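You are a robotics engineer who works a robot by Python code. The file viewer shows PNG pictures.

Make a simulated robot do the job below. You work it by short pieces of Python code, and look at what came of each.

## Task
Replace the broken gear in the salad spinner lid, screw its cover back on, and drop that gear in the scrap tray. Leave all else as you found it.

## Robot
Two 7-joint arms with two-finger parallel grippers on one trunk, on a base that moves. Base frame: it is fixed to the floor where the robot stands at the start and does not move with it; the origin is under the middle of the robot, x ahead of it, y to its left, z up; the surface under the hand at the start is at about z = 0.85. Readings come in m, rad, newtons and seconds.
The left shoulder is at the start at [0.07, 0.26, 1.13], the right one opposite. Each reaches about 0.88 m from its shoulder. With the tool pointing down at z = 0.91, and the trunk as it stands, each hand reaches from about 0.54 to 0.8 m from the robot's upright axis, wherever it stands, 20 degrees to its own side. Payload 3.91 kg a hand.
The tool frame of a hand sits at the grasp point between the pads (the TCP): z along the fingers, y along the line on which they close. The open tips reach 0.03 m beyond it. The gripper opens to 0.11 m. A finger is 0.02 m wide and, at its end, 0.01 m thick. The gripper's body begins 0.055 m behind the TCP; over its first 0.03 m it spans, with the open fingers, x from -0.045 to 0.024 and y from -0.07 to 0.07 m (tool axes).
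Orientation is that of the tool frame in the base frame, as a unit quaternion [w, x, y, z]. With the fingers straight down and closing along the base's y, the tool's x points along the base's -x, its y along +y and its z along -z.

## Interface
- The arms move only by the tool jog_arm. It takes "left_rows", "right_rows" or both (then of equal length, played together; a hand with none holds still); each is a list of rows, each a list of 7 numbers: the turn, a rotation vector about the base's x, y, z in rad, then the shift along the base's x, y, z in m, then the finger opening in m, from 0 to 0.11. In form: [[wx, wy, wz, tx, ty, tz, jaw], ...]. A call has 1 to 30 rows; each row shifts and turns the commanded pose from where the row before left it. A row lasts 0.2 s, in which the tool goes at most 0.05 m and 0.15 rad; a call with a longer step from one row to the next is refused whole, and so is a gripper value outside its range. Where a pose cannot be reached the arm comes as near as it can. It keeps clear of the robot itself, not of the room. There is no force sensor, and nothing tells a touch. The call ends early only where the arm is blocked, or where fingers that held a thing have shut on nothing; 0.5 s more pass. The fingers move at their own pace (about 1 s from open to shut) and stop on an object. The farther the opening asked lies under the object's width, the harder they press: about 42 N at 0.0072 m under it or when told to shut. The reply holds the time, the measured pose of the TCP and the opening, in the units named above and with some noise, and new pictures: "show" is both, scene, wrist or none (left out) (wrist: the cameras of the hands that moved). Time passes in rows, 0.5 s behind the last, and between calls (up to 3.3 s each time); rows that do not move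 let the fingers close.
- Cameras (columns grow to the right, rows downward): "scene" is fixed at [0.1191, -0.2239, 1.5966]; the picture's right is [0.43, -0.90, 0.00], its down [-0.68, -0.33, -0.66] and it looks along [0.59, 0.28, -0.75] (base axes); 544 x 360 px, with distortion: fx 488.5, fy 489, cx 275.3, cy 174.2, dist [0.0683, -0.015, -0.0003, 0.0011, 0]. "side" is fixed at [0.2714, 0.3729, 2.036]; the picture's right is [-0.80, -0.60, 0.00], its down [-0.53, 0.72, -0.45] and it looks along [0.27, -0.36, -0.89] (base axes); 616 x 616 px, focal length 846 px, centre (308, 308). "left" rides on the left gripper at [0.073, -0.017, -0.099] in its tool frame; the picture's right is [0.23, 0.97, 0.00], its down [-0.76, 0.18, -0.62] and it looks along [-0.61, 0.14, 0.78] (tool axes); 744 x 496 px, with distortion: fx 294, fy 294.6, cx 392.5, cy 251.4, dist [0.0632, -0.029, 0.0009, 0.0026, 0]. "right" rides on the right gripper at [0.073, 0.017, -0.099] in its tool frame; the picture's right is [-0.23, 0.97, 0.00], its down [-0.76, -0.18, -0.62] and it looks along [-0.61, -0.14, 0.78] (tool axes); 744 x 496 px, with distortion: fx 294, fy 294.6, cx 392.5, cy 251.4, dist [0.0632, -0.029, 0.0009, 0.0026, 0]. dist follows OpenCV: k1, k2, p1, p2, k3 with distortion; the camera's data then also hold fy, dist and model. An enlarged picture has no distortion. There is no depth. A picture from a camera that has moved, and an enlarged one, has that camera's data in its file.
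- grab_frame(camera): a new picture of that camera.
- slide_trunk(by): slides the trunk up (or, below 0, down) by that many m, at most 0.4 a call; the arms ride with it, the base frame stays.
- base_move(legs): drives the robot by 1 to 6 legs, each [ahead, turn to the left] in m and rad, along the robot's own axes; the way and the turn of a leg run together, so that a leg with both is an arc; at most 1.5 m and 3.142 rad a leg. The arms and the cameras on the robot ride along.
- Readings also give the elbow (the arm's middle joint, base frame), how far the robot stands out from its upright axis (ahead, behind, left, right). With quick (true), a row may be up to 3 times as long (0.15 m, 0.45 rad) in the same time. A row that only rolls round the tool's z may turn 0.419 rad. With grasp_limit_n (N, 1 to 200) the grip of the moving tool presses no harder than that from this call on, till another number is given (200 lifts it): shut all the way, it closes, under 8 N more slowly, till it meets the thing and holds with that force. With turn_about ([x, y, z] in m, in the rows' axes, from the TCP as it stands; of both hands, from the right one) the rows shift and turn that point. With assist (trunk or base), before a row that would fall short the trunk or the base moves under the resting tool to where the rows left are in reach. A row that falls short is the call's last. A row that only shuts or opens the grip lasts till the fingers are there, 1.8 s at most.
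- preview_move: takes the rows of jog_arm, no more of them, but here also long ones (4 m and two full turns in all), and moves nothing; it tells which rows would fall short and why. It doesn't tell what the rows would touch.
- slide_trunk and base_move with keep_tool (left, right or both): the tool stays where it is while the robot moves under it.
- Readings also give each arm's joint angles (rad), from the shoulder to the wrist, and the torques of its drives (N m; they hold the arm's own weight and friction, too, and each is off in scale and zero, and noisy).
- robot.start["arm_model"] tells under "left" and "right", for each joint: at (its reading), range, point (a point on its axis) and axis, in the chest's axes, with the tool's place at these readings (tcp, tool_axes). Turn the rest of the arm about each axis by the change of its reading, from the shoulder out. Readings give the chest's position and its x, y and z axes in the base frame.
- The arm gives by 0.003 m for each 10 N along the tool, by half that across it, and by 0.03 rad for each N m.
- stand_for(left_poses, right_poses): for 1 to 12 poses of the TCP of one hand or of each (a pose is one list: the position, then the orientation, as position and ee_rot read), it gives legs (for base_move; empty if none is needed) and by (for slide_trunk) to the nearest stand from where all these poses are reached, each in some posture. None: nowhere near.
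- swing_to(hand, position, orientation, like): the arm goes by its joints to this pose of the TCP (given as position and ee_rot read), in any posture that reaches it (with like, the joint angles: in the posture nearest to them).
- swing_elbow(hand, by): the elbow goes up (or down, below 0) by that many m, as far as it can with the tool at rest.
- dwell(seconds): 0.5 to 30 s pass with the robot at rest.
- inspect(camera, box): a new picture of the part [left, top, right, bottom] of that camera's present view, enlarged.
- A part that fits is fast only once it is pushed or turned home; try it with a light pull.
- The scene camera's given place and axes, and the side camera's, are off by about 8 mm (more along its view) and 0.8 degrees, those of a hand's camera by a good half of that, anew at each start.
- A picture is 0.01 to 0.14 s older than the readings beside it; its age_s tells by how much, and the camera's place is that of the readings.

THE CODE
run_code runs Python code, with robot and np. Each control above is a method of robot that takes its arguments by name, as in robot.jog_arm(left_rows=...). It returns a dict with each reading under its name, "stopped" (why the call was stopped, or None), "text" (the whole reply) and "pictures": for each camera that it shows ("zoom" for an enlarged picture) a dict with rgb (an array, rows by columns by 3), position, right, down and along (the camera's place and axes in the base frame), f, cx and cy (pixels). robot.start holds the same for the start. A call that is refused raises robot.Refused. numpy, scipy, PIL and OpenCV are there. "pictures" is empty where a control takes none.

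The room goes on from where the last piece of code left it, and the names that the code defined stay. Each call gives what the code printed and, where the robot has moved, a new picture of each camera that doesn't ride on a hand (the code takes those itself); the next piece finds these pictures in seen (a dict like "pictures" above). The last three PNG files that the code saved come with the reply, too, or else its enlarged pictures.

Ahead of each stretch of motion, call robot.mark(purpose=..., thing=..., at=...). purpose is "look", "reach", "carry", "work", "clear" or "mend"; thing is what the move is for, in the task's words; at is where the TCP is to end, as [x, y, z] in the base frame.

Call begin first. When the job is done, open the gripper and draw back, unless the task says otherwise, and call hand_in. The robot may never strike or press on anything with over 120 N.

Request:
begin()

```text
The code runs in /workdir/runs/start0.
time: 0.0
left_position: [0.5676, 0.2802, 1.0574]
left_ee_rot: [0.0, 0.0, 1.0, 0.0]
left_finger_gap: 0.1101
left_joint angles: [2.189, 0.485, -2.049, 1.492, -1.459, 0.55, 2.475]
left_joint torques: [27.55, -2.05, 7.04, -1.08, 0.05, -0.13, -0.13]
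left_elbow: [0.3628, 0.4101, 1.3184]
right_position: [0.5935, -0.2322, 1.0886]
right_ee_rot: [-0.001, 0.0, 1.0, 0.0]
right_finger_gap: 0.1099
right_joint angles: [2.218, 0.304, -2.114, 1.288, -1.459, 0.675, 2.421]
right_joint torques: [15.77, -2.27, 7.46, -5.01, 0.01, -0.06, 0.07]
right_elbow: [0.3736, -0.349, 1.3398]
trunk travel left (down, up): [-0.64, 0.3]
robot x, y, heading: [0.0, 0.0, 0.004]
stands out: [0.647, 0.284, 0.495, 0.431]
chest position: [-0.0005, 0.0007, 1.1299]
chest axes: [[1.0, 0.0, -0.0002], [0.0, 1.0, 0.0], [0.0002, 0.0, 1.0]]
at 0 s; pictures: scene, side
```

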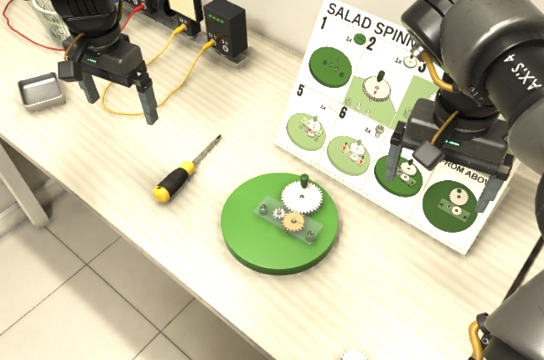

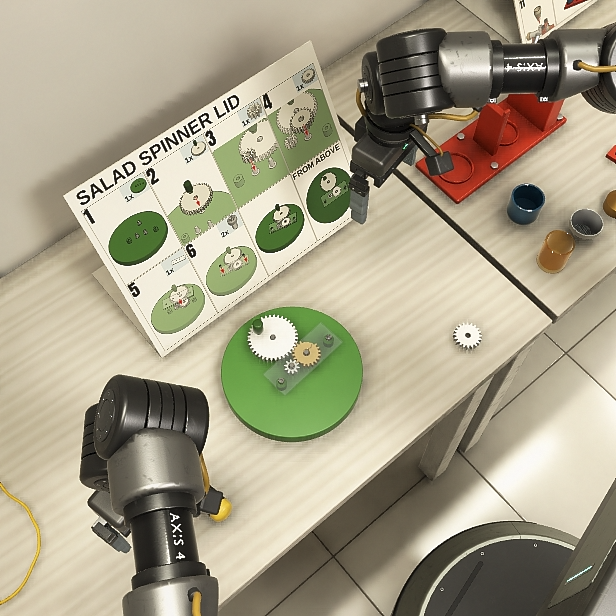

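```python
from PIL import Image
import cv2, os
print(robot.start.keys())
print(robot.start['arm_model'])
def save(p,name):
    Image.fromarray(p['rgb']).save(name)
r=robot.inspect(camera='side',box=[210,290,380,460]); z1=r['pictures']['zoom']; save(z1,'a.png')
print({k:v for k,v in z1.items() if k!='rgb'}, z1['rgb'].shape)
r=robot.inspect(camera='side',box=[60,30,380,350]); save(r['pictures']['zoom'],'b.png')
r=robot.inspect(camera='scene',box=[210,160,350,280]); z2=r['pictures']['zoom'];save(z2,'c.png')
print({k:v for k,v in z2.items() if k!='rgb'}, z2['rgb'].shape)
```

```text
dict_keys(['stopped', 'text', 'time', 'left_position', 'left_ee_rot', 'left_finger_gap', 'left_joint angles', 'left_joint torques', 'left_elbow', 'right_position', 'right_ee_rot', 'right_finger_gap', 'right_joint angles', 'right_joint torques', 'right_elbow', 'trunk travel left (down, up)', 'robot x, y, heading', 'stands out', 'chest position', 'chest axes', 'pictures', 'arm_model'])
{'left': {'at': [2.18882, 0.48555, -2.04971, 1.49138, -1.45997, 0.54908, 2.47505], 'range': [[-1.15192, 2.96706], [-0.40143, 2.56563], [-2.56563, 2.56563], [0.03491, 2.51327], [-1.46608, 1.46608], [-2.00713, 2.00713], [-3.00197, 3.00197]], 'point': [[0.0698, 0.1878, 0.0001], [0.0698, 0.2601, 0.0001], [0.1516, 0.3131, 0.0583], [0.3613, 0.4123, 0.1899], [0.5352, 0.2557, 0.1841], [0.567, 0.2807, 0.118], [0.5669, 0.2807, 0.063]], 'axis': [[0.0, -1.0, 0.0], [-0.5795, 0.0, 0.8149], [-0.7208, -0.4666, -0.5126], [0.3391, 0.4076, -0.8479], [-0.6706, -0.5274, -0.5217], [-0.6182, 0.786, 0.0001], [0.0002, 0.0001, 1.0]], 'slides': [False, False, False, False, False, False, False], 'tcp': [0.5669, 0.2807, -0.072], 'tool_axes': [[-1.0, 0.0001, 0.0002], [0.0001, 1.0, -0.0001], [-0.0002, -0.0001, -1.0]]}, 'right': {'at': [2.21849, 0.30351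, -2.11324, 1.28788, -1.45997, 0.67474, 2.4213], 'range': [[-1.15192, 2.96706], [-0.40143, 2.56563], [-2.56563, 2.56563], [0.03491, 2.51327], [-1.46608, 1.46608], [-2.00713, 2.00713], [-3.00197, 3.00197]], 'point': [[0.0698, -0.1878, 0.0001], [0.0698, -0.2602, 0.0001], [0.1561, -0.2941, 0.0655], [0.3737, -0.3479, 0.21], [0.5561, -0.2011, 0.2094], [0.5925, -0.2331, 0.1489], [0.5925, -0.2331, 0.0939]], 'axis': [[0.0, -1.0, 0.0], [0.6035, 0.0, -0.7974], [0.7609, -0.2989, 0.5759], [-0.3938, 0.4926, 0.776], [0.5868, -0.5151, 0.6248], [0.6596, 0.7516, 0.0002], [0.0002, 0.0001, -1.0]], 'slides': [False, False, False, False, False, False, False], 'tcp': [0.5925, -0.2331, -0.0411], 'tool_axes': [[-1.0, 0.0, -0.0002], [0.0, 1.0, 0.0001], [0.0002, 0.0001, -1.0]]}}
{'position': array([0.2714, 0.3729, 2.036 ]), 'right': array([-0.8032, -0.5957,  0.    ]), 'down': array([-0.5319,  0.7171, -0.4504]), 'along': array([ 0.2684, -0.3618, -0.8928]), 'f': 3066.3, 'cx': 355.1, 'cy': 65.2, 'age_s': 0.049} (616, 616, 3)
{'position': array([ 0.1191, -0.2239,  1.5966]), 'right': array([ 0.4316, -0.9021,  0.    ]), 'down': array([-0.6797, -0.3252, -0.6574]), 'along': array([ 0.593 ,  0.2837, -0.7535]), 'f': 1463.7, 'cx': 257.9, 'cy': 42.5, 'age_s': 0.035} (358, 544, 3)
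at 0 s; pictures: a.png, b.png, c.png
```

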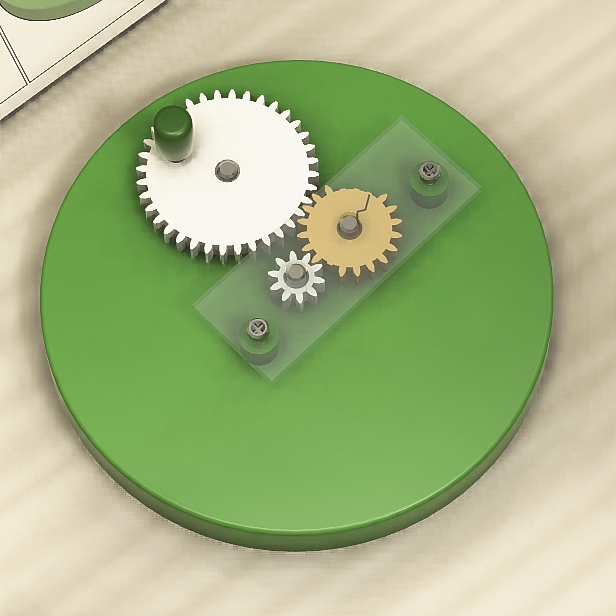

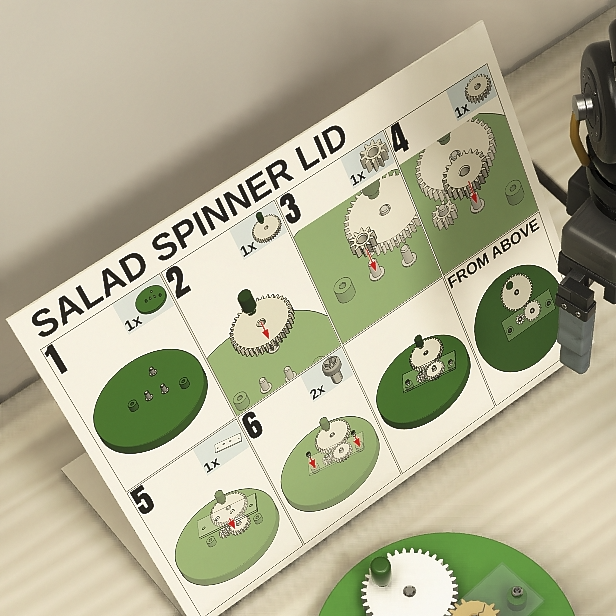

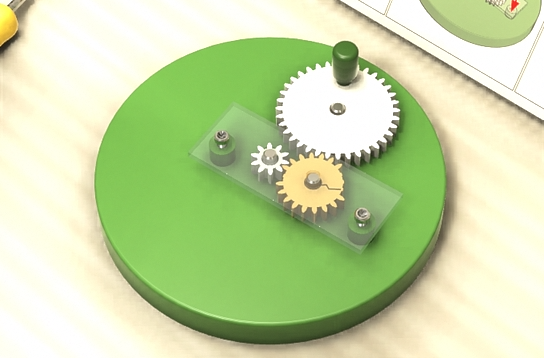

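```python
def insp(cam,box,name=None):
    p=robot.inspect(camera=cam,box=[int(b) for b in box])['pictures']['zoom']
    if name: save(p,name)
    return p
za=insp('side',[140,235,240,335],'a.png')
zb=insp('side',[195,200,295,300],'b.png')
zc=insp('side',[252,308,352,408],'c.png')
```

```text
at 0 s; pictures: a.png, b.png, c.png
```

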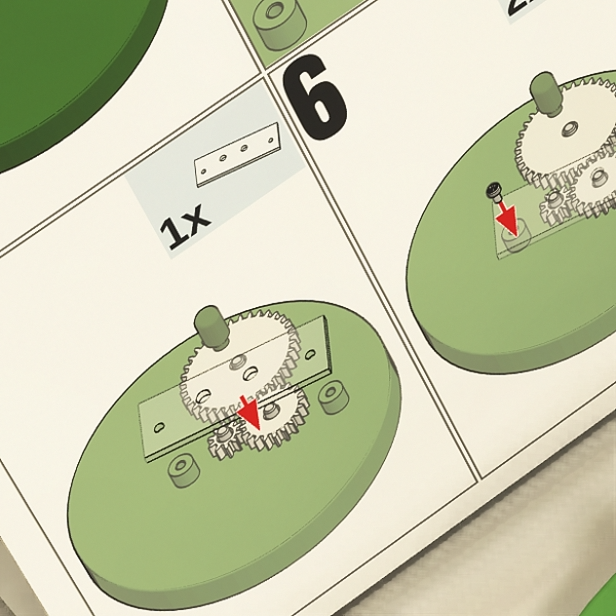

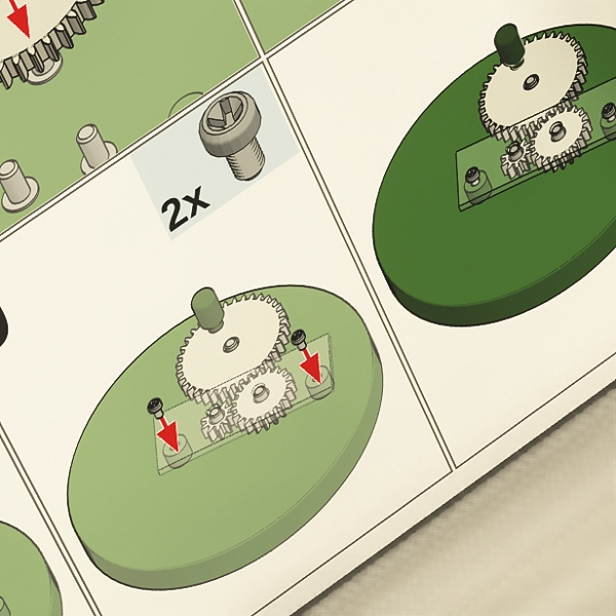

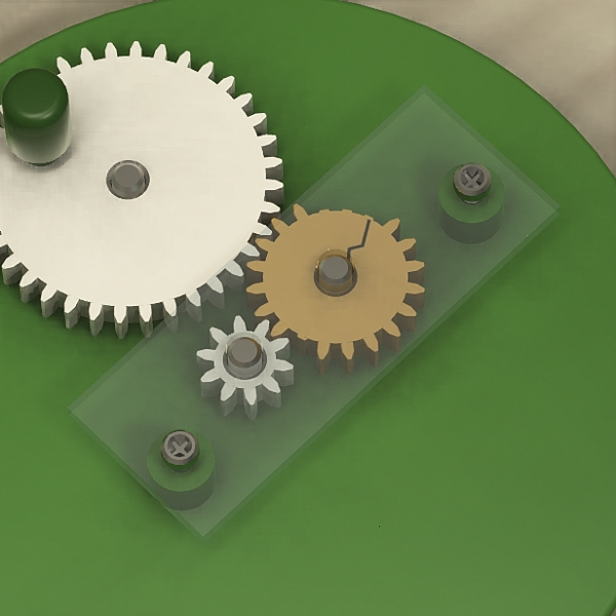

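```python
L0=robot.grab_frame(camera='left');print(L0['text'])
L0=L0['pictures']['left'];save(L0,'a.png')
R0=robot.grab_frame(camera='right')['pictures']['right'];save(R0,'b.png')
print({k:v for k,v in L0.items() if k!='rgb'})
zd=insp('scene',[135,120,245,215],'c.png')
```

```text
taken
{'position': array([0.4942, 0.2642, 1.1546]), 'right': array([-2.278e-01,  9.737e-01,  9.000e-04]), 'down': array([0.7618, 0.1777, 0.6229]), 'along': array([ 0.6063,  0.1426, -0.7823]), 'f': 294.0, 'cx': 392.5, 'cy': 251.4, 'fy': 294.6, 'dist': array([ 0.0632, -0.029 ,  0.0009,  0.0026,  0.    ]), 'model': 'radial', 'age_s': 0.053}
at 0 s; pictures: a.png, b.png, c.png
```

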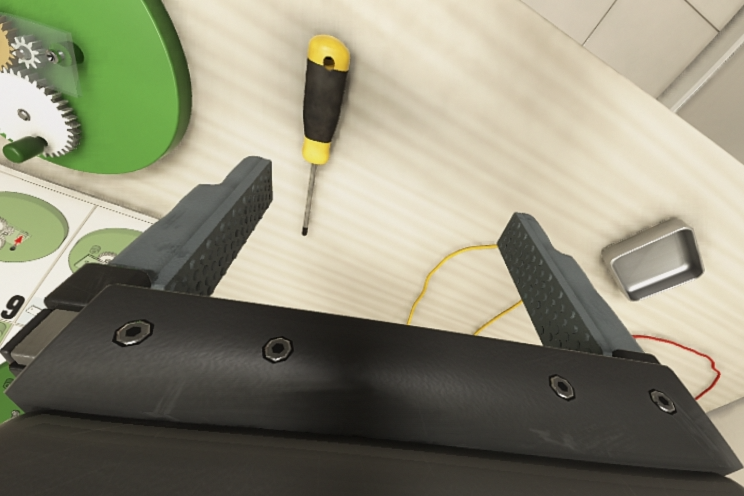

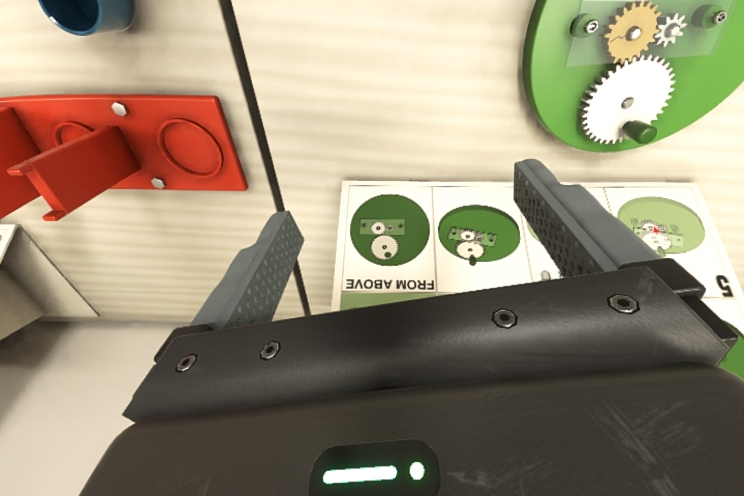

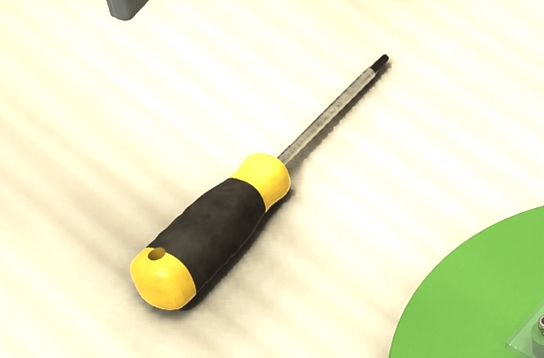

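```python
def ray(p,u,v):
    if 'dist' in p and p.get('dist') is not None:
        K=np.array([[p['f'],0,p['cx']],[0,p.get('fy',p['f']),p['cy']],[0,0,1]])
        x,y=cv2.undistortPoints(np.array([[[u,v]]],float),K,np.array(p['dist'],float))[0,0]
    else:
        x=(u-p['cx'])/p['f'];y=(v-p['cy'])/p.get('fy',p['f'])
    d=x*np.array(p['right'])+y*np.array(p['down'])+np.array(p['along'])
    return np.array(p['position'],float),d/np.linalg.norm(d)
def onz(p,u,v,z):
    o,d=ray(p,u,v);return o+d*(z-o[2])/d[2]
def tri(obs):
    A=np.zeros((3,3));b=np.zeros(3)
    rs=[ray(*o) for o in obs]
    for o,d in rs:
        M=np.eye(3)-np.outer(d,d);A+=M;b+=M@o
    X=np.linalg.solve(A,b)
    return X,[round(float(np.linalg.norm(np.cross(X-o,d))),4) for o,d in rs]
def proj(p,X):
    d=np.array(X)-p['position']
    x,y,z=d@p['right'],d@p['down'],d@p['along']
    x/=z;y/=z
    if 'dist' in p and p.get('dist') is not None:
        k1,k2,p1,p2,k3=p['dist'];r2=x*x+y*y;s=1+k1*r2+k2*r2*r2
        x,y=x*s+2*p1*x*y+p2*(r2+2*x*x),y*s+p1*(r2+2*y*y)+2*p2*x*y
    return np.array([p['f']*x+p['cx'],p.get('fy',p['f'])*y+p['cy']])
np.set_printoptions(precision=4,suppress=True,linewidth=160)
zr=insp('right',[560,0,744,150],'a.png')
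zl=insp('left',[0,0,200,170],'b.png')
zl2=insp('left',[220,25,440,245],'c.png')
for z in (zr,zl,zl2):print({k:v for k,v in z.items() if k!='rgb'},z['rgb'].shape)
```

```text
{'position': array([ 0.5193, -0.2155,  1.1862]), 'right': array([0.2277, 0.9738, 0.0001]), 'down': array([ 0.7618, -0.1782,  0.6227]), 'along': array([ 0.6065, -0.1417, -0.7824]), 'f': 971.7, 'cx': -467.3, 'cy': 823.5, 'age_s': 0.028} (500, 744, 3)
{'position': array([0.4942, 0.2642, 1.1546]), 'right': array([-0.2278,  0.9737,  0.0009]), 'down': array([0.7618, 0.1777, 0.6229]), 'along': array([ 0.6063,  0.1426, -0.7823]), 'f': 755.8, 'cx': 1165.2, 'cy': 703.7, 'age_s': 0.053} (500, 744, 3)
{'position': array([0.4942, 0.2642, 1.1546]), 'right': array([-0.2278,  0.9737,  0.0009]), 'down': array([0.7618, 0.1777, 0.6229]), 'along': array([ 0.6063,  0.1426, -0.7823]), 'f': 686.8, 'cx': 515.3, 'cy': 515.1, 'age_s': 0.053} (500, 744, 3)
at 0 s; pictures: a.png, b.png, c.png
```

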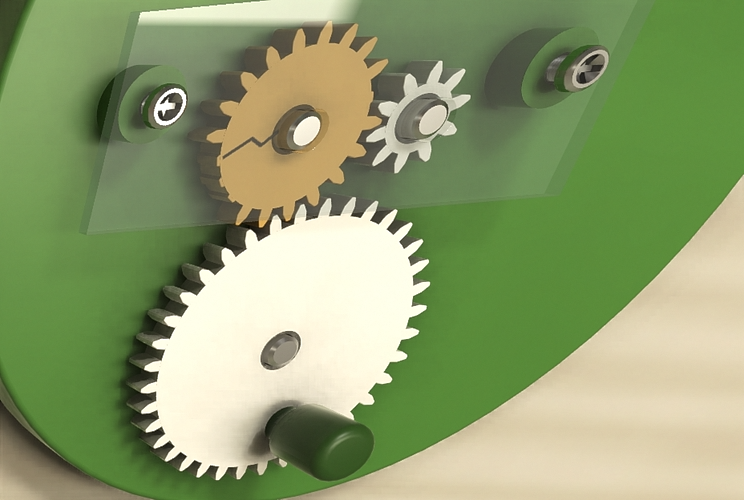

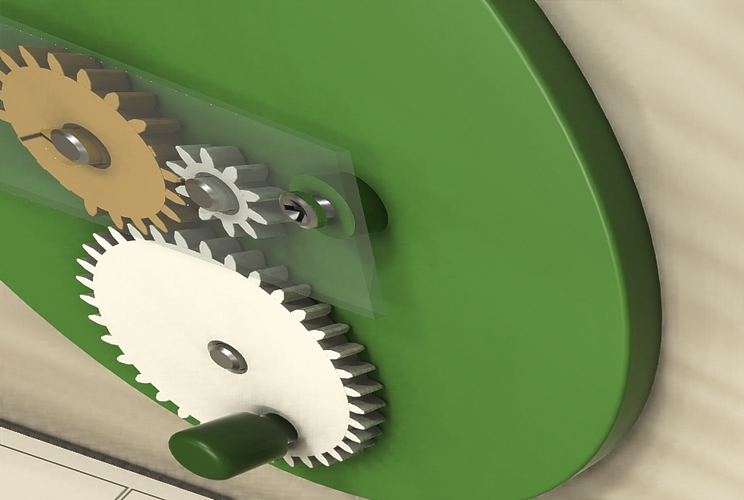

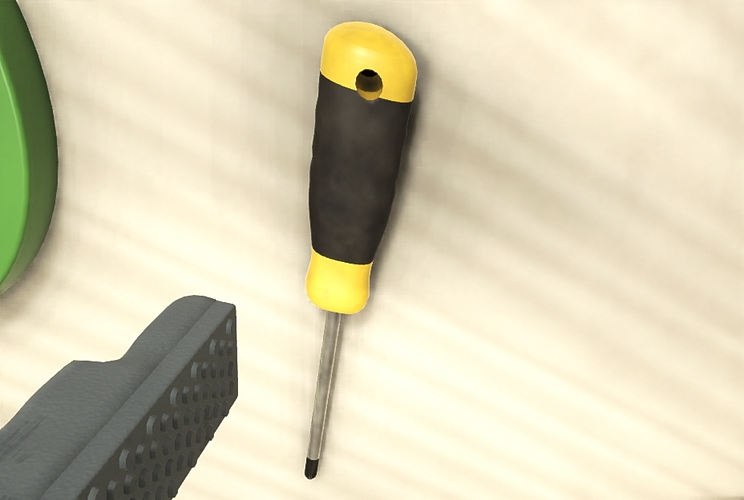

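```python
zs=insp('scene',[245,180,335,245],'a.png')
zg=insp('side',[430,298,505,373],'b.png')
zt=insp('scene',[0,55,100,125],'c.png')
for z in (zs,zg,zt,zc):print({k:v for k,v in z.items() if k!='rgb'},z['rgb'].shape)
```

```text
{'position': array([ 0.1191, -0.2239,  1.5966]), 'right': array([ 0.4316, -0.9021,  0.    ]), 'down': array([-0.6797, -0.3252, -0.6574]), 'along': array([ 0.593 ,  0.2837, -0.7535]), 'f': 2698.3, 'cx': 190.9, 'cy': -32.0, 'age_s': 0.035} (358, 544, 3)
{'position': array([0.2714, 0.3729, 2.036 ]), 'right': array([-0.8032, -0.5957,  0.    ]), 'down': array([-0.5319,  0.7171, -0.4504]), 'along': array([ 0.2684, -0.3618, -0.8928]), 'f': 6950.3, 'cx': -1002.0, 'cy': 82.1, 'age_s': 0.049} (616, 616, 3)
{'position': array([ 0.1191, -0.2239,  1.5966]), 'right': array([ 0.4316, -0.9021,  0.    ]), 'down': array([-0.6797, -0.3252, -0.6574]), 'along': array([ 0.593 ,  0.2837, -0.7535]), 'f': 2518.9, 'cx': 1416.1, 'cy': 606.9, 'age_s': 0.035} (358, 544, 3)
{'position': array([0.2714, 0.3729, 2.036 ]), 'right': array([-0.8032, -0.5957,  0.    ]), 'down': array([-0.5319,  0.7171, -0.4504]), 'along': array([ 0.2684, -0.3618, -0.8928]), 'f': 5212.7, 'cx': 345.0, 'cy': 0.0, 'age_s': 0.049} (616, 616, 3)
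at 0 s; pictures: a.png, b.png, c.png
```

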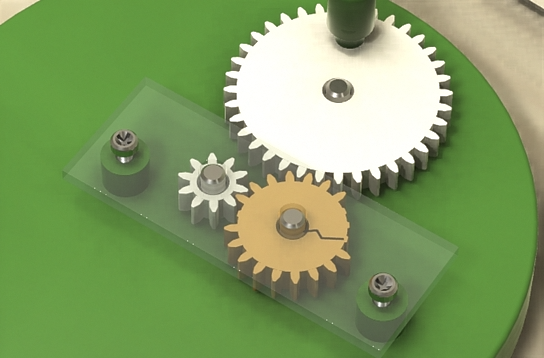

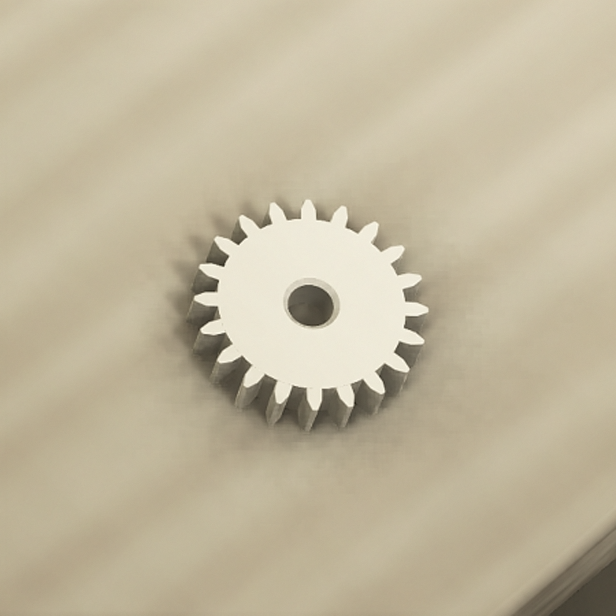

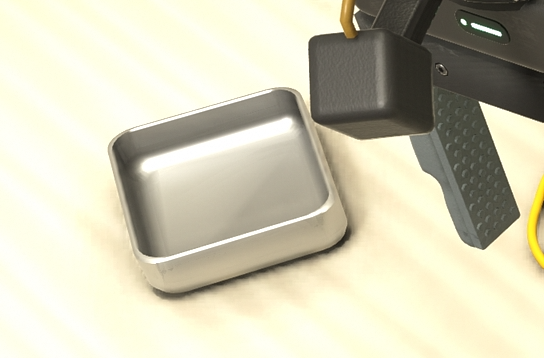

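```python
F={'A':[(zc,180,445),(zs,124,139),(zr,590,67),(zl,295,210)],
'B':[(zc,472,179),(zs,383,284),(zr,171,106)],
'small':[(zc,244,350),(zs,213,173),(zr,432,119),(zl,199,191)],
'tan':[(zc,334,267),(zs,292,217),(zr,306,131),(zl,66,144)],
'big':[(zc,127,177),(zs,338,87),(zr,285,351),(zl,223,356)],
'c1':[(zc,68,409),(zs,147,79),(zr,563,194),(zl,373,318)],
'c2':[(zc,202,535),(zs,63,173),(zl,337,149)],
'c3':[(zc,560,207),(zs,385,352)],
'c4':[(zc,424,85),(zs,459,247),(zr,88,234)],
'tip':[(zd,387,56),(zl2,310,478)],
'neck':[(zd,281,160),(zl2,333,313)],
'hole':[(zd,156,254),(zl2,369,85)],
}
for k,o in F.items():
    print(k,*tri(o))
    if len(o)>2:
        for i in range(len(o)):
            for j in range(i):print('    ',j,i,*tri([o[i],o[j]]))
print(onz(zg,311,301,0.86))
print(robot.grab_frame(camera='side')['text'])
```

```text
A [0.5791 0.0263 0.8994] [0.005, 0.0108, 0.002, 0.0053]
     0 1 [0.5794 0.0266 0.9063] [0.0075, 0.0075]
     0 2 [0.5777 0.0275 0.8943] [0.0017, 0.0017]
     1 2 [0.5791 0.0184 0.9116] [0.0046, 0.0046]
     0 3 [0.5744 0.0289 0.8987] [0.0004, 0.0004]
     1 3 [0.581  0.0261 0.9017] [0.008, 0.008]
     2 3 [0.577 0.026 0.896] [0.0021, 0.0021]
B [ 0.5647 -0.0706  0.9033] [0.0069, 0.0077, 0.0018]
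     0 1 [ 0.5648 -0.0698  0.9051] [0.0072, 0.0072]
     0 2 [ 0.5628 -0.0686  0.8956] [0.0018, 0.0018]
     1 2 [ 0.5622 -0.0775  0.918 ] [0.0021, 0.0021]
small [ 0.5824 -0.0035  0.8945] [0.0046, 0.0109, 0.0016, 0.0061]
     0 1 [ 0.5832 -0.0032  0.9009] [0.0074, 0.0074]
     0 2 [ 0.5813 -0.0023  0.8897] [0.0016, 0.0016]
     1 2 [ 0.5814 -0.0119  0.9093] [0.004, 0.004]
     0 3 [ 0.5778 -0.0012  0.893 ] [0.001, 0.001]
     1 3 [ 0.5842 -0.0039  0.8962] [0.0085, 0.0085]
     2 3 [ 0.5801 -0.0035  0.8911] [0.0026, 0.0026]
tan [ 0.5779 -0.0334  0.8948] [0.0045, 0.0104, 0.0013, 0.0058]
     0 1 [ 0.5787 -0.0331  0.9007] [0.0072, 0.0072]
     0 2 [ 0.5768 -0.0323  0.8901] [0.0016, 0.0016]
     1 2 [ 0.5763 -0.0415  0.9111] [0.0034, 0.0034]
     0 3 [ 0.5735 -0.0311  0.8931] [0.0009, 0.0009]
     1 3 [ 0.5798 -0.034   0.8961] [0.0081, 0.0081]
     2 3 [ 0.5757 -0.0332  0.8915] [0.0024, 0.0024]
big [ 0.6334 -0.0243  0.8913] [0.0047, 0.0119, 0.002, 0.0058]
     0 1 [ 0.6342 -0.0241  0.8981] [0.008, 0.008]
     0 2 [ 0.6319 -0.0228  0.8868] [0.0011, 0.0011]
     1 2 [ 0.6269 -0.035   0.9129] [0.0047, 0.0047]
     0 3 [ 0.6291 -0.022   0.889 ] [0.0009, 0.0009]
     1 3 [ 0.6365 -0.0257  0.8918] [0.0088, 0.0088]
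     2 3 [ 0.6308 -0.0239  0.8878] [0.0018, 0.0018]
c1 [0.6072 0.0329 0.8954] [0.0054, 0.0112, 0.0014, 0.0052]
     0 1 [0.608 0.033 0.901] [0.0081, 0.0081]
     0 2 [0.6057 0.0348 0.8908] [0.0019, 0.0019]
     1 2 [0.6053 0.0235 0.91  ] [0.0045, 0.0045]
     0 3 [0.602  0.0363 0.8956] [0.0004, 0.0004]
     1 3 [0.6097 0.0318 0.8966] [0.0082, 0.0082]
     2 3 [0.605  0.0331 0.8924] [0.002, 0.002]
c2 [0.5614 0.0409 0.897 ] [0.0043, 0.0102, 0.0059]
     0 1 [0.563  0.04   0.9006] [0.0072, 0.0072]
     0 2 [0.5574 0.0423 0.8939] [0.0008, 0.0008]
     1 2 [0.5635 0.0398 0.897 ] [0.008, 0.008]
c3 [ 0.5452 -0.0787  0.8996] [0.0077, 0.0077]
c4 [ 0.589  -0.0855  0.9008] [0.0069, 0.0083, 0.0024]
     0 1 [ 0.5899 -0.0849  0.9016] [0.0075, 0.0075]
     0 2 [ 0.5873 -0.0834  0.8926] [0.0014, 0.0014]
     1 2 [ 0.5834 -0.0935  0.9201] [0.002, 0.002]
tip [0.7362 0.205  0.8595] [0.0103, 0.0103]
neck [0.6334 0.2116 0.8734] [0.0098, 0.0098]
hole [0.5398 0.2216 0.8977] [0.0077, 0.0077]
[ 0.4009 -0.2128  0.86  ]
taken
at 0 s; pictures: none, as the robot has not moved
```

```python
f1=insp('scene',[0,0,260,172],'a.png')
f2=insp('scene',[370,110,520,230],'b.png')
f3=insp('side',[320,100,460,240],'c.png')
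print(tri([(L0,652,262),(robot.start['pictures']['scene'],42,92)]))
print(onz(L0,652,262,0.865))
for i in range(5):
    r=robot.grab_frame(camera='left'); print(r.keys(), r['pictures']['left']['position'])
```

```text
(array([0.6078, 0.517 , 0.9639]), [0.0049, 0.0049])
[0.6612 0.6364 0.865 ]
dict_keys(['stopped', 'text', 'taken', 'pictures']) [0.4942 0.2642 1.1546]
dict_keys(['stopped', 'text', 'taken', 'pictures']) [0.4942 0.2642 1.1546]
dict_keys(['stopped', 'text', 'taken', 'pictures']) [0.4942 0.2642 1.1546]
dict_keys(['stopped', 'text', 'taken', 'pictures']) [0.4942 0.2642 1.1546]
dict_keys(['stopped', 'text', 'taken', 'pictures']) [0.4942 0.2642 1.1546]
at 0 s; pictures: a.png, b.png, c.png
```

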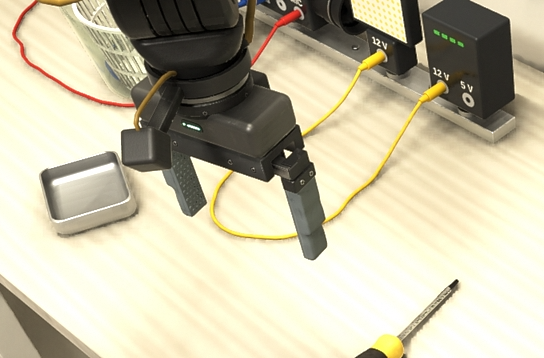

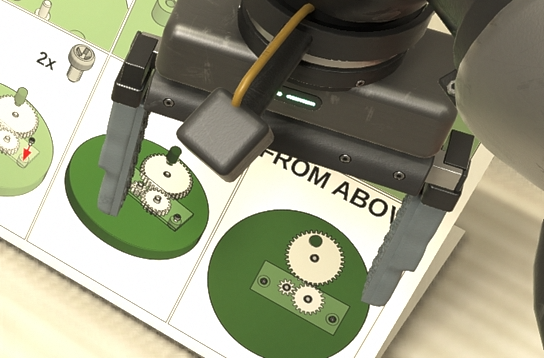

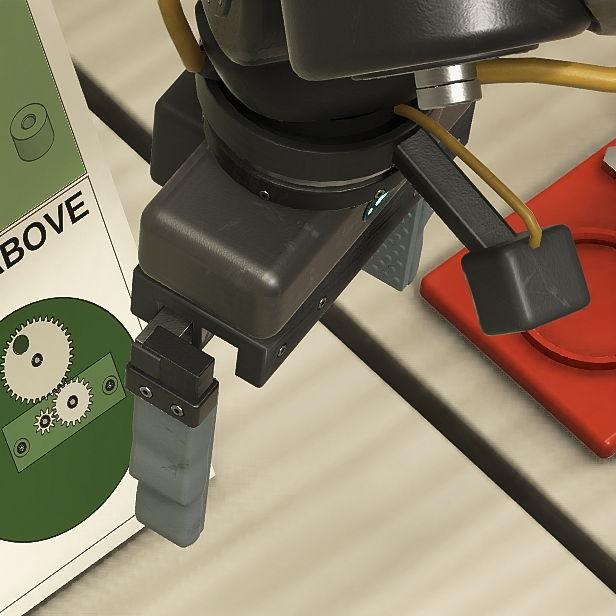

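```python
from scipy.spatial.transform import Rotation as Rot
def q2R(q): return Rot.from_quat([q[1],q[2],q[3],q[0]]).as_matrix()
def R2q(R):
    q=Rot.from_matrix(R).as_quat();return [float(q[3]),float(q[0]),float(q[1]),float(q[2])]
ST=robot.start
def pose(h,s=None):
    s=s or ST
    return np.array(s[h+'_position'],float),q2R(s[h+'_ee_rot'])
print(repr(ST['left_position']),repr(ST['left_ee_rot']),repr(ST['left_joint angles']))
def draw(p,pts,name,col=(255,0,0),r=3):
    im=np.ascontiguousarray(p['rgb']).copy()
    for X in pts:
        u=proj(p,X);cv2.circle(im,(int(round(u[0])),int(round(u[1]))),r,col,1)
    Image.fromarray(im).save(name)
def tips(h,s=None):
    s=s or ST
    P,R=pose(h,s);g=s[h+'_finger_gap']/2
    return [P+R@np.array([x,sg*(g+t),z]) for x in(-.01,.01) for sg in(-1,1) for t in(0,) for z in (0.03,0,-0.03)]
fl=insp('left',[130,110,640,380]);draw(fl,tips('left'),'a.png')
fr=insp('right',[170,110,680,380]);draw(fr,tips('right'),'b.png')
draw(f3,tips('right'),'c.png')
```

```text
[0.5676, 0.2802, 1.0574] [0.0, 0.0, 1.0, 0.0] [2.189, 0.485, -2.049, 1.492, -1.459, 0.55, 2.475]
at 0 s; pictures: a.png, b.png, c.png
```

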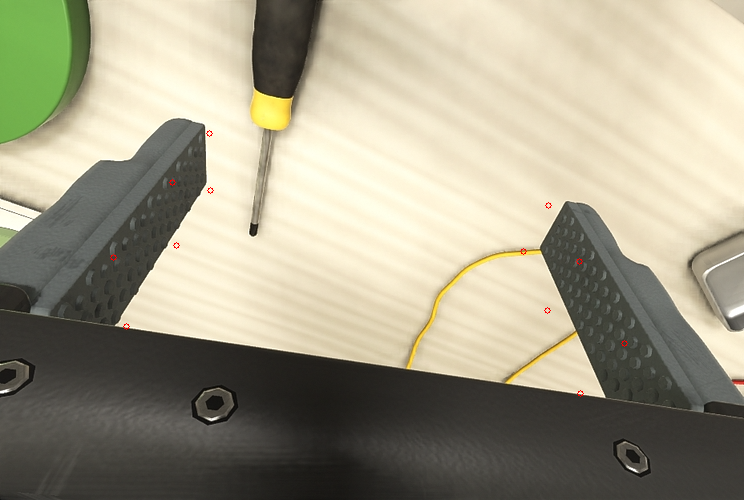

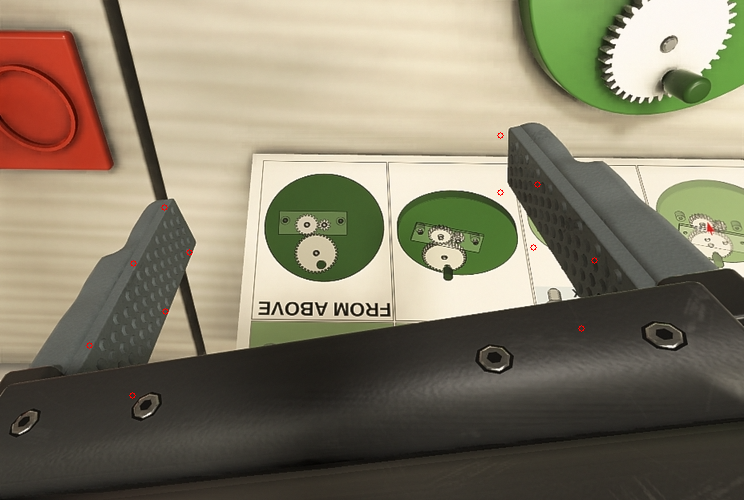

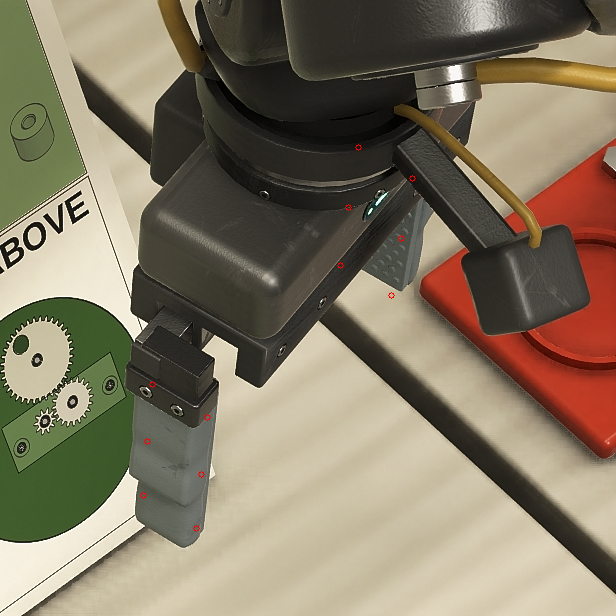

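```python
SZ={'left':(744,496),'right':(744,496),'scene':(544,360),'side':(616,616)}
def insp(cam,box,name=None):
    p=robot.inspect(camera=cam,box=[int(round(b)) for b in box])['pictures']['zoom']
    p['cam']=cam;p['st']=ST
    if name: save(p,name)
    return p
def grab(cam,name=None):
    p=robot.grab_frame(camera=cam)['pictures'][cam];p['cam']=cam;p['st']=ST
    if name: save(p,name)
    return p
def zoomuv(cam,u,v,z=6,name=None):
    W,H=SZ[cam];w,h=W/z,H/z
    l=min(max(u-w/2,0),W-w);t=min(max(v-h/2,0),H-h)
    return insp(cam,[l,t,l+w,t+h],name)
def crop(p,u,v,w,h=None,s=1):
    h=h or w
    l=int(round(u-w/2));t=int(round(v-h/2))
    M=np.array([[s,0,-l*s],[0,s,-t*s]],float)
    q=dict(p);q['rgb']=cv2.warpAffine(np.ascontiguousarray(p['rgb']),M,(int(w*s),int(h*s)),flags=cv2.INTER_CUBIC)
    q['f']=p['f']*s;q['cx']=(p['cx']-l)*s;q['cy']=(p['cy']-t)*s
    if 'fy' in p:q['fy']=p['fy']*s
    return q
def patch(full,u,v,w=300,s=1,z=6):
    p=zoomuv(full['cam'],u,v,z);o,d=ray(full,u,v);c=proj(p,o+d)
    return crop(p,c[0],c[1],w/s,w/s,s)
def montage(ps,name,nc=4):
    h,w=ps[0]['rgb'].shape[:2];nr=(len(ps)+nc-1)//nc
    im=np.zeros((nr*h,min(nc,len(ps))*w,3),np.uint8);out=[]
    for i,p in enumerate(ps):
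        r,c=divmod(i,nc);im[r*h:(r+1)*h,c*w:(c+1)*w]=p['rgb'][:h,:w]
        q=dict(p);q['cx']=p['cx']+c*w;q['cy']=p['cy']+r*h;out.append(q)
    for q in out:q['rgb']=im
    Image.fromarray(im).save(name);return out
for p,c in ((L0,'left'),(R0,'right'),(zc,'side'),(zs,'scene'),(zr,'right'),(zl,'left'),(zl2,'left'),(zd,'scene'),(zg,'side'),(zt,'scene'),(f1,'scene'),(f2,'scene'),(f3,'side'),(z1,'side'),(z2,'scene')):
    p['cam']=c;p['st']=ST
mL=montage([patch(L0,u,v) for u,v in ((270,180),(508,230),(133,334),(278,349),(562,387),(663,401))],'a.png',3)
mR=montage([patch(R0,u,v) for u,v in ((295,225),(516,180),(186,362),(270,350),(505,318),(624,302))],'b.png',3)
f2=insp('scene',[380,120,510,210],'c.png')
```

```text
at 0 s; pictures: a.png, b.png, c.png
```

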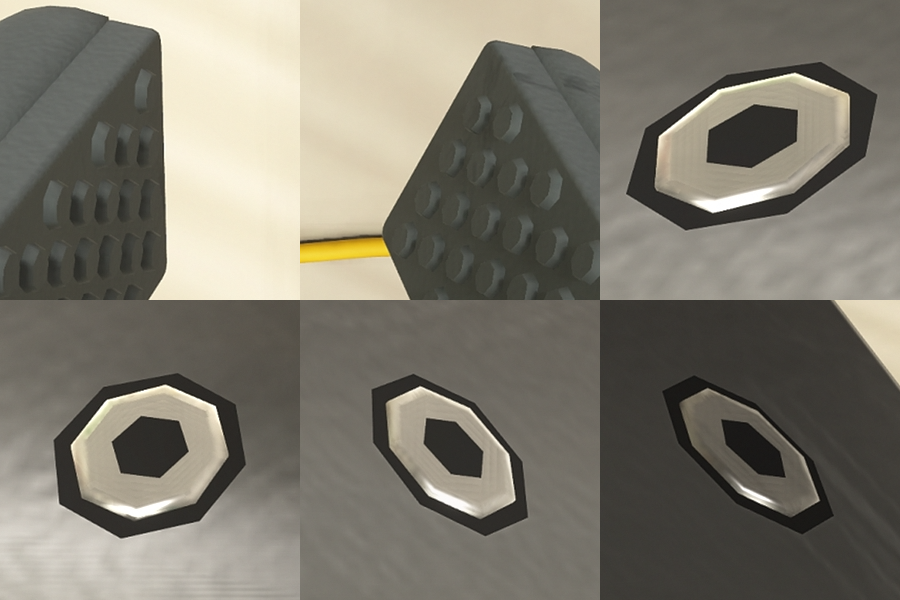

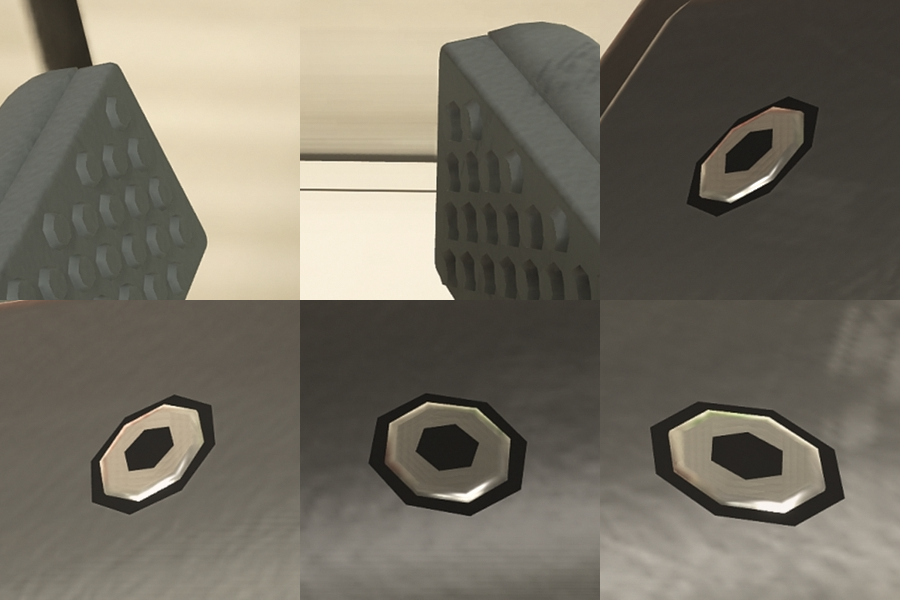

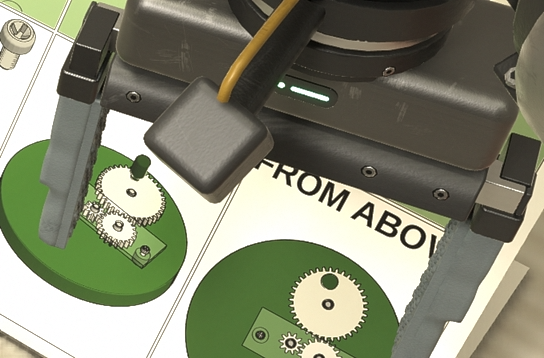

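```python
from scipy.optimize import least_squares
OBS=[]  # (pic,u,v,name,sigma_px)
def ob(p,u,v,name,s=1.5): OBS.append((p,u,v,name,s))
for k in ('A','B','small','tan','big','tip','hole'):
    for p,u,v in F[k]: ob(p,u,v,k,1.5 if k not in('tip','hole') else 2.5)
for h,m,c in (('left',mL,[(160,29),(167,274),(490,38),(381,234),(752,136),(150,447),(453,447),(753,448)]),('right',mR,[(116,61),(209,241),(440,44),(435,272),(749,153),(151,449),(446,447),(747,455)])):
    ob(m[0],*c[0],('fin',h,1,-1),3);ob(m[0],*c[1],('fin',h,-1,-1),3);ob(m[1],*c[2],('fin',h,1,1),3);ob(m[1],*c[3],('fin',h,-1,1),3)
    for i in range(4): ob(m[2+i],*c[4+i],('bs',h,i),3)
ob(f2,133,97,('bs','right',3));ob(f2,368,171,('bs','right',1));ob(f2,441,194,('bs','right',0))
ob(f3,281,351,('bs','right',3));ob(f3,322,303,('bs','right',2))
CAMS=['left','right','scene','side']
CC={c:np.zeros(6) for c in CAMS}
def cor(p,c=None):
    c=CC[p['cam']] if c is None else c
    M=np.array([p['right'],p['down'],p['along']]).T
    U,_,Vt=np.linalg.svd(M);M=U@Vt
    q=dict(p);q['position']=p['position']+M@c[3:]
    M=M@Rot.from_rotvec(c[:3]).as_matrix()
    q['right'],q['down'],q['along']=M.T
    return q
G0=np.array([0.01,0.0,0.03,0.024,0.028,0.05,-0.063]);GS=np.array([0.0003,0.0005,0.0005,0.001,0.01,0.01,0.01])
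PT={};G=G0.copy()
def point(name,p,G,PT):
    if isinstance(name,tuple):
        P,R=pose(name[1],p['st'])
        if name[0]=='fin': return P+R@np.array([name[2]*G[0],name[3]*(p['st'][name[1]+'_finger_gap']/2+G[1]),G[2]])
        if name[0]=='bs': return P+R@np.array([G[3],[-G[5],-G[4],G[4],G[5]][name[2]],G[6]])
        if name[0]=='tool': return P+R@PT[name]
    return PT[name]
def BA(verbose=True):
    global G
    names=[]
    for o in OBS:
        n=o[3]
        if (not isinstance(n,tuple) or n[0]=='tool') and n not in names:names.append(n)
    for n in names:
        if n not in PT:
            oo=[(cor(o[0]),o[1],o[2]) for o in OBS if o[3]==n]
            if isinstance(n,tuple):
                qq=[]
                for p,u,v in oo:
                    P,R=pose(n[1],p['st']);q=dict(p);q['position']=R.T@(p['position']-P)
                    for k in('right','down','along'):q[k]=R.T@p[k]
                    qq.append((q,u,v))
                oo=qq
            PT[n]=tri(oo)[0]
    x0=np.concatenate([CC[c] for c in CAMS]+[G]+[PT[n] for n in names])
    sig=np.concatenate([[.006]*3+[.004]*3]*2+[[.012]*3+[.008,.008,.012]]*2)
    def un(x):return {c:x[6*i:6*i+6] for i,c in enumerate(CAMS)},x[24:31],{n:x[31+3*i:34+3*i] for i,n in enumerate(names)}
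    def res(x):
        cc,g,pt=un(x);r=[];cache={}
        for p,u,v,n,s in OBS:
            if id(p) not in cache:cache[id(p)]=cor(p,cc[p['cam']])
            r.append((proj(cache[id(p)],point(n,p,g,pt))-(u,v))/s)
        return np.concatenate(r+[x[:24]/sig,(g-G0)/GS])
    s=least_squares(res,x0,x_scale=0.001,loss='soft_l1',f_scale=2)
    cc,G,pt=un(s.x);CC.update(cc);PT.update(pt)
    sd=np.sqrt(np.diag(np.linalg.inv(s.jac.T@s.jac)))
    if verbose:
        for i,c in enumerate(CAMS):print(c,CC[c],sd[6*i:6*i+6])
        print('G',G)
        for i,n in enumerate(names):print(n,PT[n],sd[31+3*i:34+3*i])
        r=s.fun[:2*len(OBS)].reshape(-1,2);print('rms',np.sqrt((r**2).mean()))
        for o,e in zip(OBS,r):
            if np.abs(e).max()>2:print('  big',o[0]['cam'],o[3],e*o[4])
BA()
```

```text
left [-0.0076 -0.0045 -0.0002 -0.0018 -0.0004  0.0078] [0.0037 0.0017 0.001  0.0002 0.0006 0.0011]
right [ 0.0002 -0.0042 -0.0055 -0.0019  0.0032 -0.0023] [0.0035 0.0018 0.0012 0.0003 0.0006 0.0011]
scene [-0.0137 -0.0129  0.0026  0.0052  0.0011  0.0113] [0.0042 0.0046 0.004  0.0039 0.0033 0.0032]
side [ 0.002   0.0001  0.0031 -0.0029  0.0012  0.0083] [0.0048 0.0046 0.0035 0.0054 0.0057 0.0032]
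G [ 0.0098  0.0005  0.03    0.0234  0.0252  0.0459 -0.0635]
A [0.58   0.0271 0.8928] [0.001  0.0004 0.0014]
B [ 0.5652 -0.0694  0.8925] [0.0009 0.0004 0.0015]
small [ 0.5835 -0.0028  0.8877] [0.001  0.0004 0.0014]
tan [ 0.5791 -0.0328  0.8877] [0.001  0.0004 0.0014]
big [ 0.6346 -0.0236  0.8844] [0.001  0.0004 0.0014]
tip [0.7305 0.2051 0.8552] [0.0028 0.0011 0.0033]
hole [0.5413 0.223  0.8825] [0.0012 0.0007 0.0027]
rms 0.31512153782782754
at 0 s; pictures: none, as the robot has not moved
```

```python
AM=robot.start['arm_model']
def chest(s=None):
    s=s or ST
    return np.array(s['chest position']),np.array(s['chest axes']).T
def rv(v): return Rot.from_rotvec(np.array(v,float)).as_matrix()
def rodr(a,t):
    K=np.array([[0,-a[2],a[1]],[a[2],0,-a[0]],[-a[1],a[0],0]]);return np.eye(3)+np.sin(t)*K+(1-np.cos(t))*K@K
AMn={h:dict(ax=np.array(m['axis'])/np.linalg.norm(m['axis'],axis=1)[:,None],pt=np.array(m['point']),at=np.array(m['at']),rg=np.array(m['range']),tcp=np.array(m['tcp']),R=np.array(m['tool_axes']).T) for h,m in AM.items()}
def fk(h,q,ch=None,full=False):
    m=AMn[h];c,Rc=ch if ch is not None else chest();R=Rc.copy();t=c.copy();pts=[];axs=[]
    for i in range(7):
        pts.append(R@m['pt'][i]+t);axs.append(R@m['ax'][i])
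        Ri=rodr(m['ax'][i],q[i]-m['at'][i]);t=t+R@(m['pt'][i]-Ri@m['pt'][i]);R=R@Ri
    P=R@m['tcp']+t;Rt=R@m['R']
    return (P,Rt,np.array(pts),np.array(axs)) if full else (P,Rt)
def ik(h,P,R,q0,ch=None,mg=0.01,it=80):
    q=np.array(q0,float);rg=AMn[h]['rg'];lo,hi=rg[:,0]+mg,rg[:,1]-mg;q=np.clip(q,lo,hi)
    for _ in range(it):
        p,r,pts,axs=fk(h,q,ch,True)
        e=np.r_[P-p,0.3*Rot.from_matrix(R@r.T).as_rotvec()]
        if np.linalg.norm(e)<1e-5:break
        J=np.vstack([np.cross(axs,p-pts).T,0.3*axs.T]);free=np.ones(7,bool)
        for k in range(3):
            Jf=J*free;dq=Jf.T@np.linalg.solve(Jf@Jf.T+1e-4*np.eye(6),e)
            bad=((q<=lo+1e-9)&(dq<0))|((q>=hi-1e-9)&(dq>0))
            if not bad.any():break
            free&=~bad
        dq*=min(1,0.3/max(np.abs(dq).max(),1e-9));q=np.clip(q+dq,lo,hi)
    return q,np.linalg.norm(e)
def ikall(h,P,R,ch=None,n=20):
    rng=np.random.default_rng(0);rg=AMn[h]['rg'];out=[]
    for i in range(n):
        q,e=ik(h,P,R,rng.uniform(rg[:,0],rg[:,1]),ch)
        if e<1e-3:out.append(q)
    return out
RD=np.diag([-1.,1,-1])
def down(yaw_deg): return rv([0,0,np.radians(yaw_deg)])@RD
qL=np.array(ST['left_joint angles']);qR=np.array(ST['right_joint angles'])
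print(fk('left',qL),fk('right',qR))
print('spare',onz(cor(zg),311,301,0.86),'tray',onz(cor(L0),652,262,0.87),onz(cor(zt),222,175,0.875))
for dz in (0,0.1,-0.1):
  ch=(chest()[0]+[0,0,dz],chest()[1]);print('dz',dz)
  for n,h,P,R in [('driver','left',[0.6,0.215,0.882],down(-5)),('cover','left',[0.58,0.027,0.915],down(-99)),('gear','left',[0.579,-0.033,0.905],down(-141)),('spare','left',[0.40,-0.213,0.882],down(-141)),('spareR','right',[0.40,-0.213,0.882],down(39)),('tray','left',[0.66,0.63,0.92],down(-90)),('A','right',[0.58,0.027,1.06],down(90)),('B','right',[0.565,-0.069,1.06],down(90))]:
    q,e=ik(h,np.array(P),R,qL if h=='left' else qR,ch);print(n,q,round(e,4),fk(h,q,ch,True)[2][3])
```

```text
(array([0.5663, 0.2806, 1.058 ]), array([[-1.    ,  0.002 , -0.0004],
       [ 0.002 ,  1.    , -0.0013],
       [ 0.0004, -0.0013, -1.    ]])) (array([ 0.5921, -0.2326,  1.0883]), array([[-1.    , -0.0002, -0.0005],
       [-0.0002,  1.    ,  0.0005],
       [ 0.0005,  0.0005, -1.    ]]))
spare [ 0.4049 -0.211   0.86  ] tray [0.6631 0.621  0.87  ] [0.6664 0.6268 0.875 ]
dz 0
driver [ 1.8475  0.349  -2.0783  1.4155 -1.2029  0.3187  2.543 ] 0.0 [0.4244 0.3647 1.2152]
cover [ 1.9586 -0.0814 -2.1744  1.2993 -1.0476  0.536   1.2483] 0.0 [0.4232 0.2045 1.2555]
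gear [ 1.968  -0.2628 -2.3004  1.1656 -0.9059  0.6625  0.6237] 0.0 [0.4087 0.1401 1.25  ]
spare [ 1.6278 -0.3914 -1.5701  1.3439 -1.4561  0.0447  0.851 ] 0.0495 [0.4067 0.0877 1.1493]
spareR [ 1.9201  0.5466 -2.004   2.3162 -1.1918  0.0568  2.6057] 0.0 [ 0.3912 -0.4321  1.2334]
tray [ 1.7182  0.5171 -2.5556  0.2937 -1.1646  0.9873 -0.0238] 0.0725 [0.4069 0.4329 1.154 ]
A [ 2.211  -0.2775 -2.2605  1.0331 -1.1146  0.9603  1.3156] 0.0 [ 0.3677 -0.1328  1.3276]
B [ 2.2471  0.0156 -2.159   1.381  -1.1422  0.7678  1.3291] 0.0 [ 0.3754 -0.2396  1.3536]
dz 0.1
driver [ 1.6638  0.3238 -2.1189  1.3299 -1.0837  0.2046  2.5161] 0.0 [0.4364 0.356  1.248 ]
cover [ 1.7735 -0.1066 -2.2408  1.2406 -0.9617  0.4027  1.2478] 0.0 [0.4392 0.1963 1.2863]
gear [ 1.7716 -0.2953 -2.3807  1.0885 -0.8334  0.543   0.6245] 0.0 [0.4224 0.1301 1.2789]
spare [ 1.3414 -0.3914 -1.5812  1.2257 -1.4561 -0.2293  0.7022] 0.0509 [0.3983 0.0877 1.1529]
spareR [ 1.6895  0.5093 -2.1111  2.1959 -1.1128 -0.1873  2.5045] 0.0 [ 0.4121 -0.4207  1.2548]
tray [ 1.517   0.5104 -2.5556  0.2248 -0.9376  1.0053  0.1314] 0.0632 [0.406  0.4306 1.186 ]
A [ 2.0392 -0.2308 -2.2131  1.1481 -1.0406  0.7128  1.4233] 0.0 [ 0.4013 -0.1488  1.3771]
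B [ 2.0728  0.0435 -2.1592  1.4736 -1.0548  0.5514  1.4249] 0.0 [ 0.4099 -0.2501  1.3973]
dz -0.1
driver [ 2.0208  0.3343 -2.0538  1.3911 -1.3283  0.4739  2.495 ] 0.0 [0.4056 0.3589 1.1764]
cover [ 2.1331 -0.0952 -2.1559  1.2461 -1.1373  0.7281  1.1776] 0.0 [0.395 0.199 1.215]
gear [ 2.1466 -0.2687 -2.2833  1.1289 -0.9702  0.8568  0.5706] 0.0 [0.3811 0.1377 1.2082]
spare [ 2.0091 -0.3914 -1.6715  1.3759 -1.3389  0.4925  0.9163] 0.0535 [0.3767 0.0879 1.1706]
spareR [ 2.145   0.5828 -1.8874  2.3259 -1.2519  0.353   2.614 ] 0.0 [ 0.3534 -0.4431  1.2023]
tray [ 1.9251  0.5191 -2.5556  0.3876 -1.3203  0.9669 -0.0952] 0.0972 [0.3944 0.4336 1.1227]
A [ 2.3773 -0.3914 -2.544   0.853  -0.9787  1.3745  1.2862] 0.0 [ 0.3252 -0.099   1.2599]
B [ 2.415  -0.0978 -2.2999  1.1591 -1.2312  1.0771  1.1177] 0.0 [ 0.3334 -0.1995  1.296 ]
at 0 s; pictures: none, as the robot has not moved
```

```python
d1=insp('left',[240,25,420,175],'a.png')
d2=insp('scene',[135,150,225,210],'b.png')
d3=insp('side',[170,460,272,562],'c.png')
c=cor(zl2)
for (ul,vl,ur,vr) in [(324,45,417,70),(320,72,414,100),(315,115,407,140),(311,165,399,180),(309,205,390,215),(311,248,374,262),(307,285,371,295),(324,320,339,321),(307,450,321,452)]:
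    o,a=ray(c,ul,vl);o,b=ray(c,ur,vr);m=(a+b)/np.linalg.norm(a+b)
    X=o+m*(0.865-o[2])/m[2]
    ax=np.array([0.995,-0.09,-0.04]);n1=np.cross(ax,a);n2=np.cross(ax,b)
    print(X,abs((X-o)@n1)/np.linalg.norm(n1)+abs((X-o)@n2)/np.linalg.norm(n2))
print(onz(c,362,21,0.867))
# lid rim
for z in (0.866,0.870,0.874):
  for p,pts in ((z1,[(298,61),(41,292),(552,295),(298,532),(120,462),(480,462)]),(zl,[(490,5),(570,130),(612,250),(626,350),(600,440)])):
    P=np.array([onz(cor(p),u,v,z) for u,v in pts]);print(z,p['cam'],np.linalg.norm(P[:,:2]-PT['small'][:2],axis=1))
```

```text
[0.536  0.2202 0.865 ] 0.03147874220651431
[0.5447 0.2199 0.865 ] 0.032680933555604204
[0.5582 0.2189 0.865 ] 0.032934350888389974
[0.5738 0.218  0.865 ] 0.03219675841109711
[0.5878 0.217  0.865 ] 0.030382932488666862
[0.6059 0.2155 0.865 ] 0.024990305060881922
[0.6209 0.2151 0.865 ] 0.025960208101782845
[0.6351 0.2127 0.865 ] 0.00617526497968124
[0.7053 0.2084 0.865 ] 0.006676963930859349
[0.5262 0.2165 0.867 ]
0.866 side [0.1062 0.1048 0.1044 0.1023 0.1012 0.1038]
0.866 left [0.1006 0.1012 0.1001 0.1014 0.1027]
0.87 side [0.1042 0.1044 0.1042 0.1036 0.102  0.1047]
0.87 left [0.1029 0.1037 0.1025 0.1033 0.1036]
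0.874 side [0.1021 0.104  0.104  0.1049 0.1029 0.1056]
0.874 left [0.1052 0.1062 0.1049 0.1052 0.1046]
at 0 s; pictures: a.png, b.png, c.png
```

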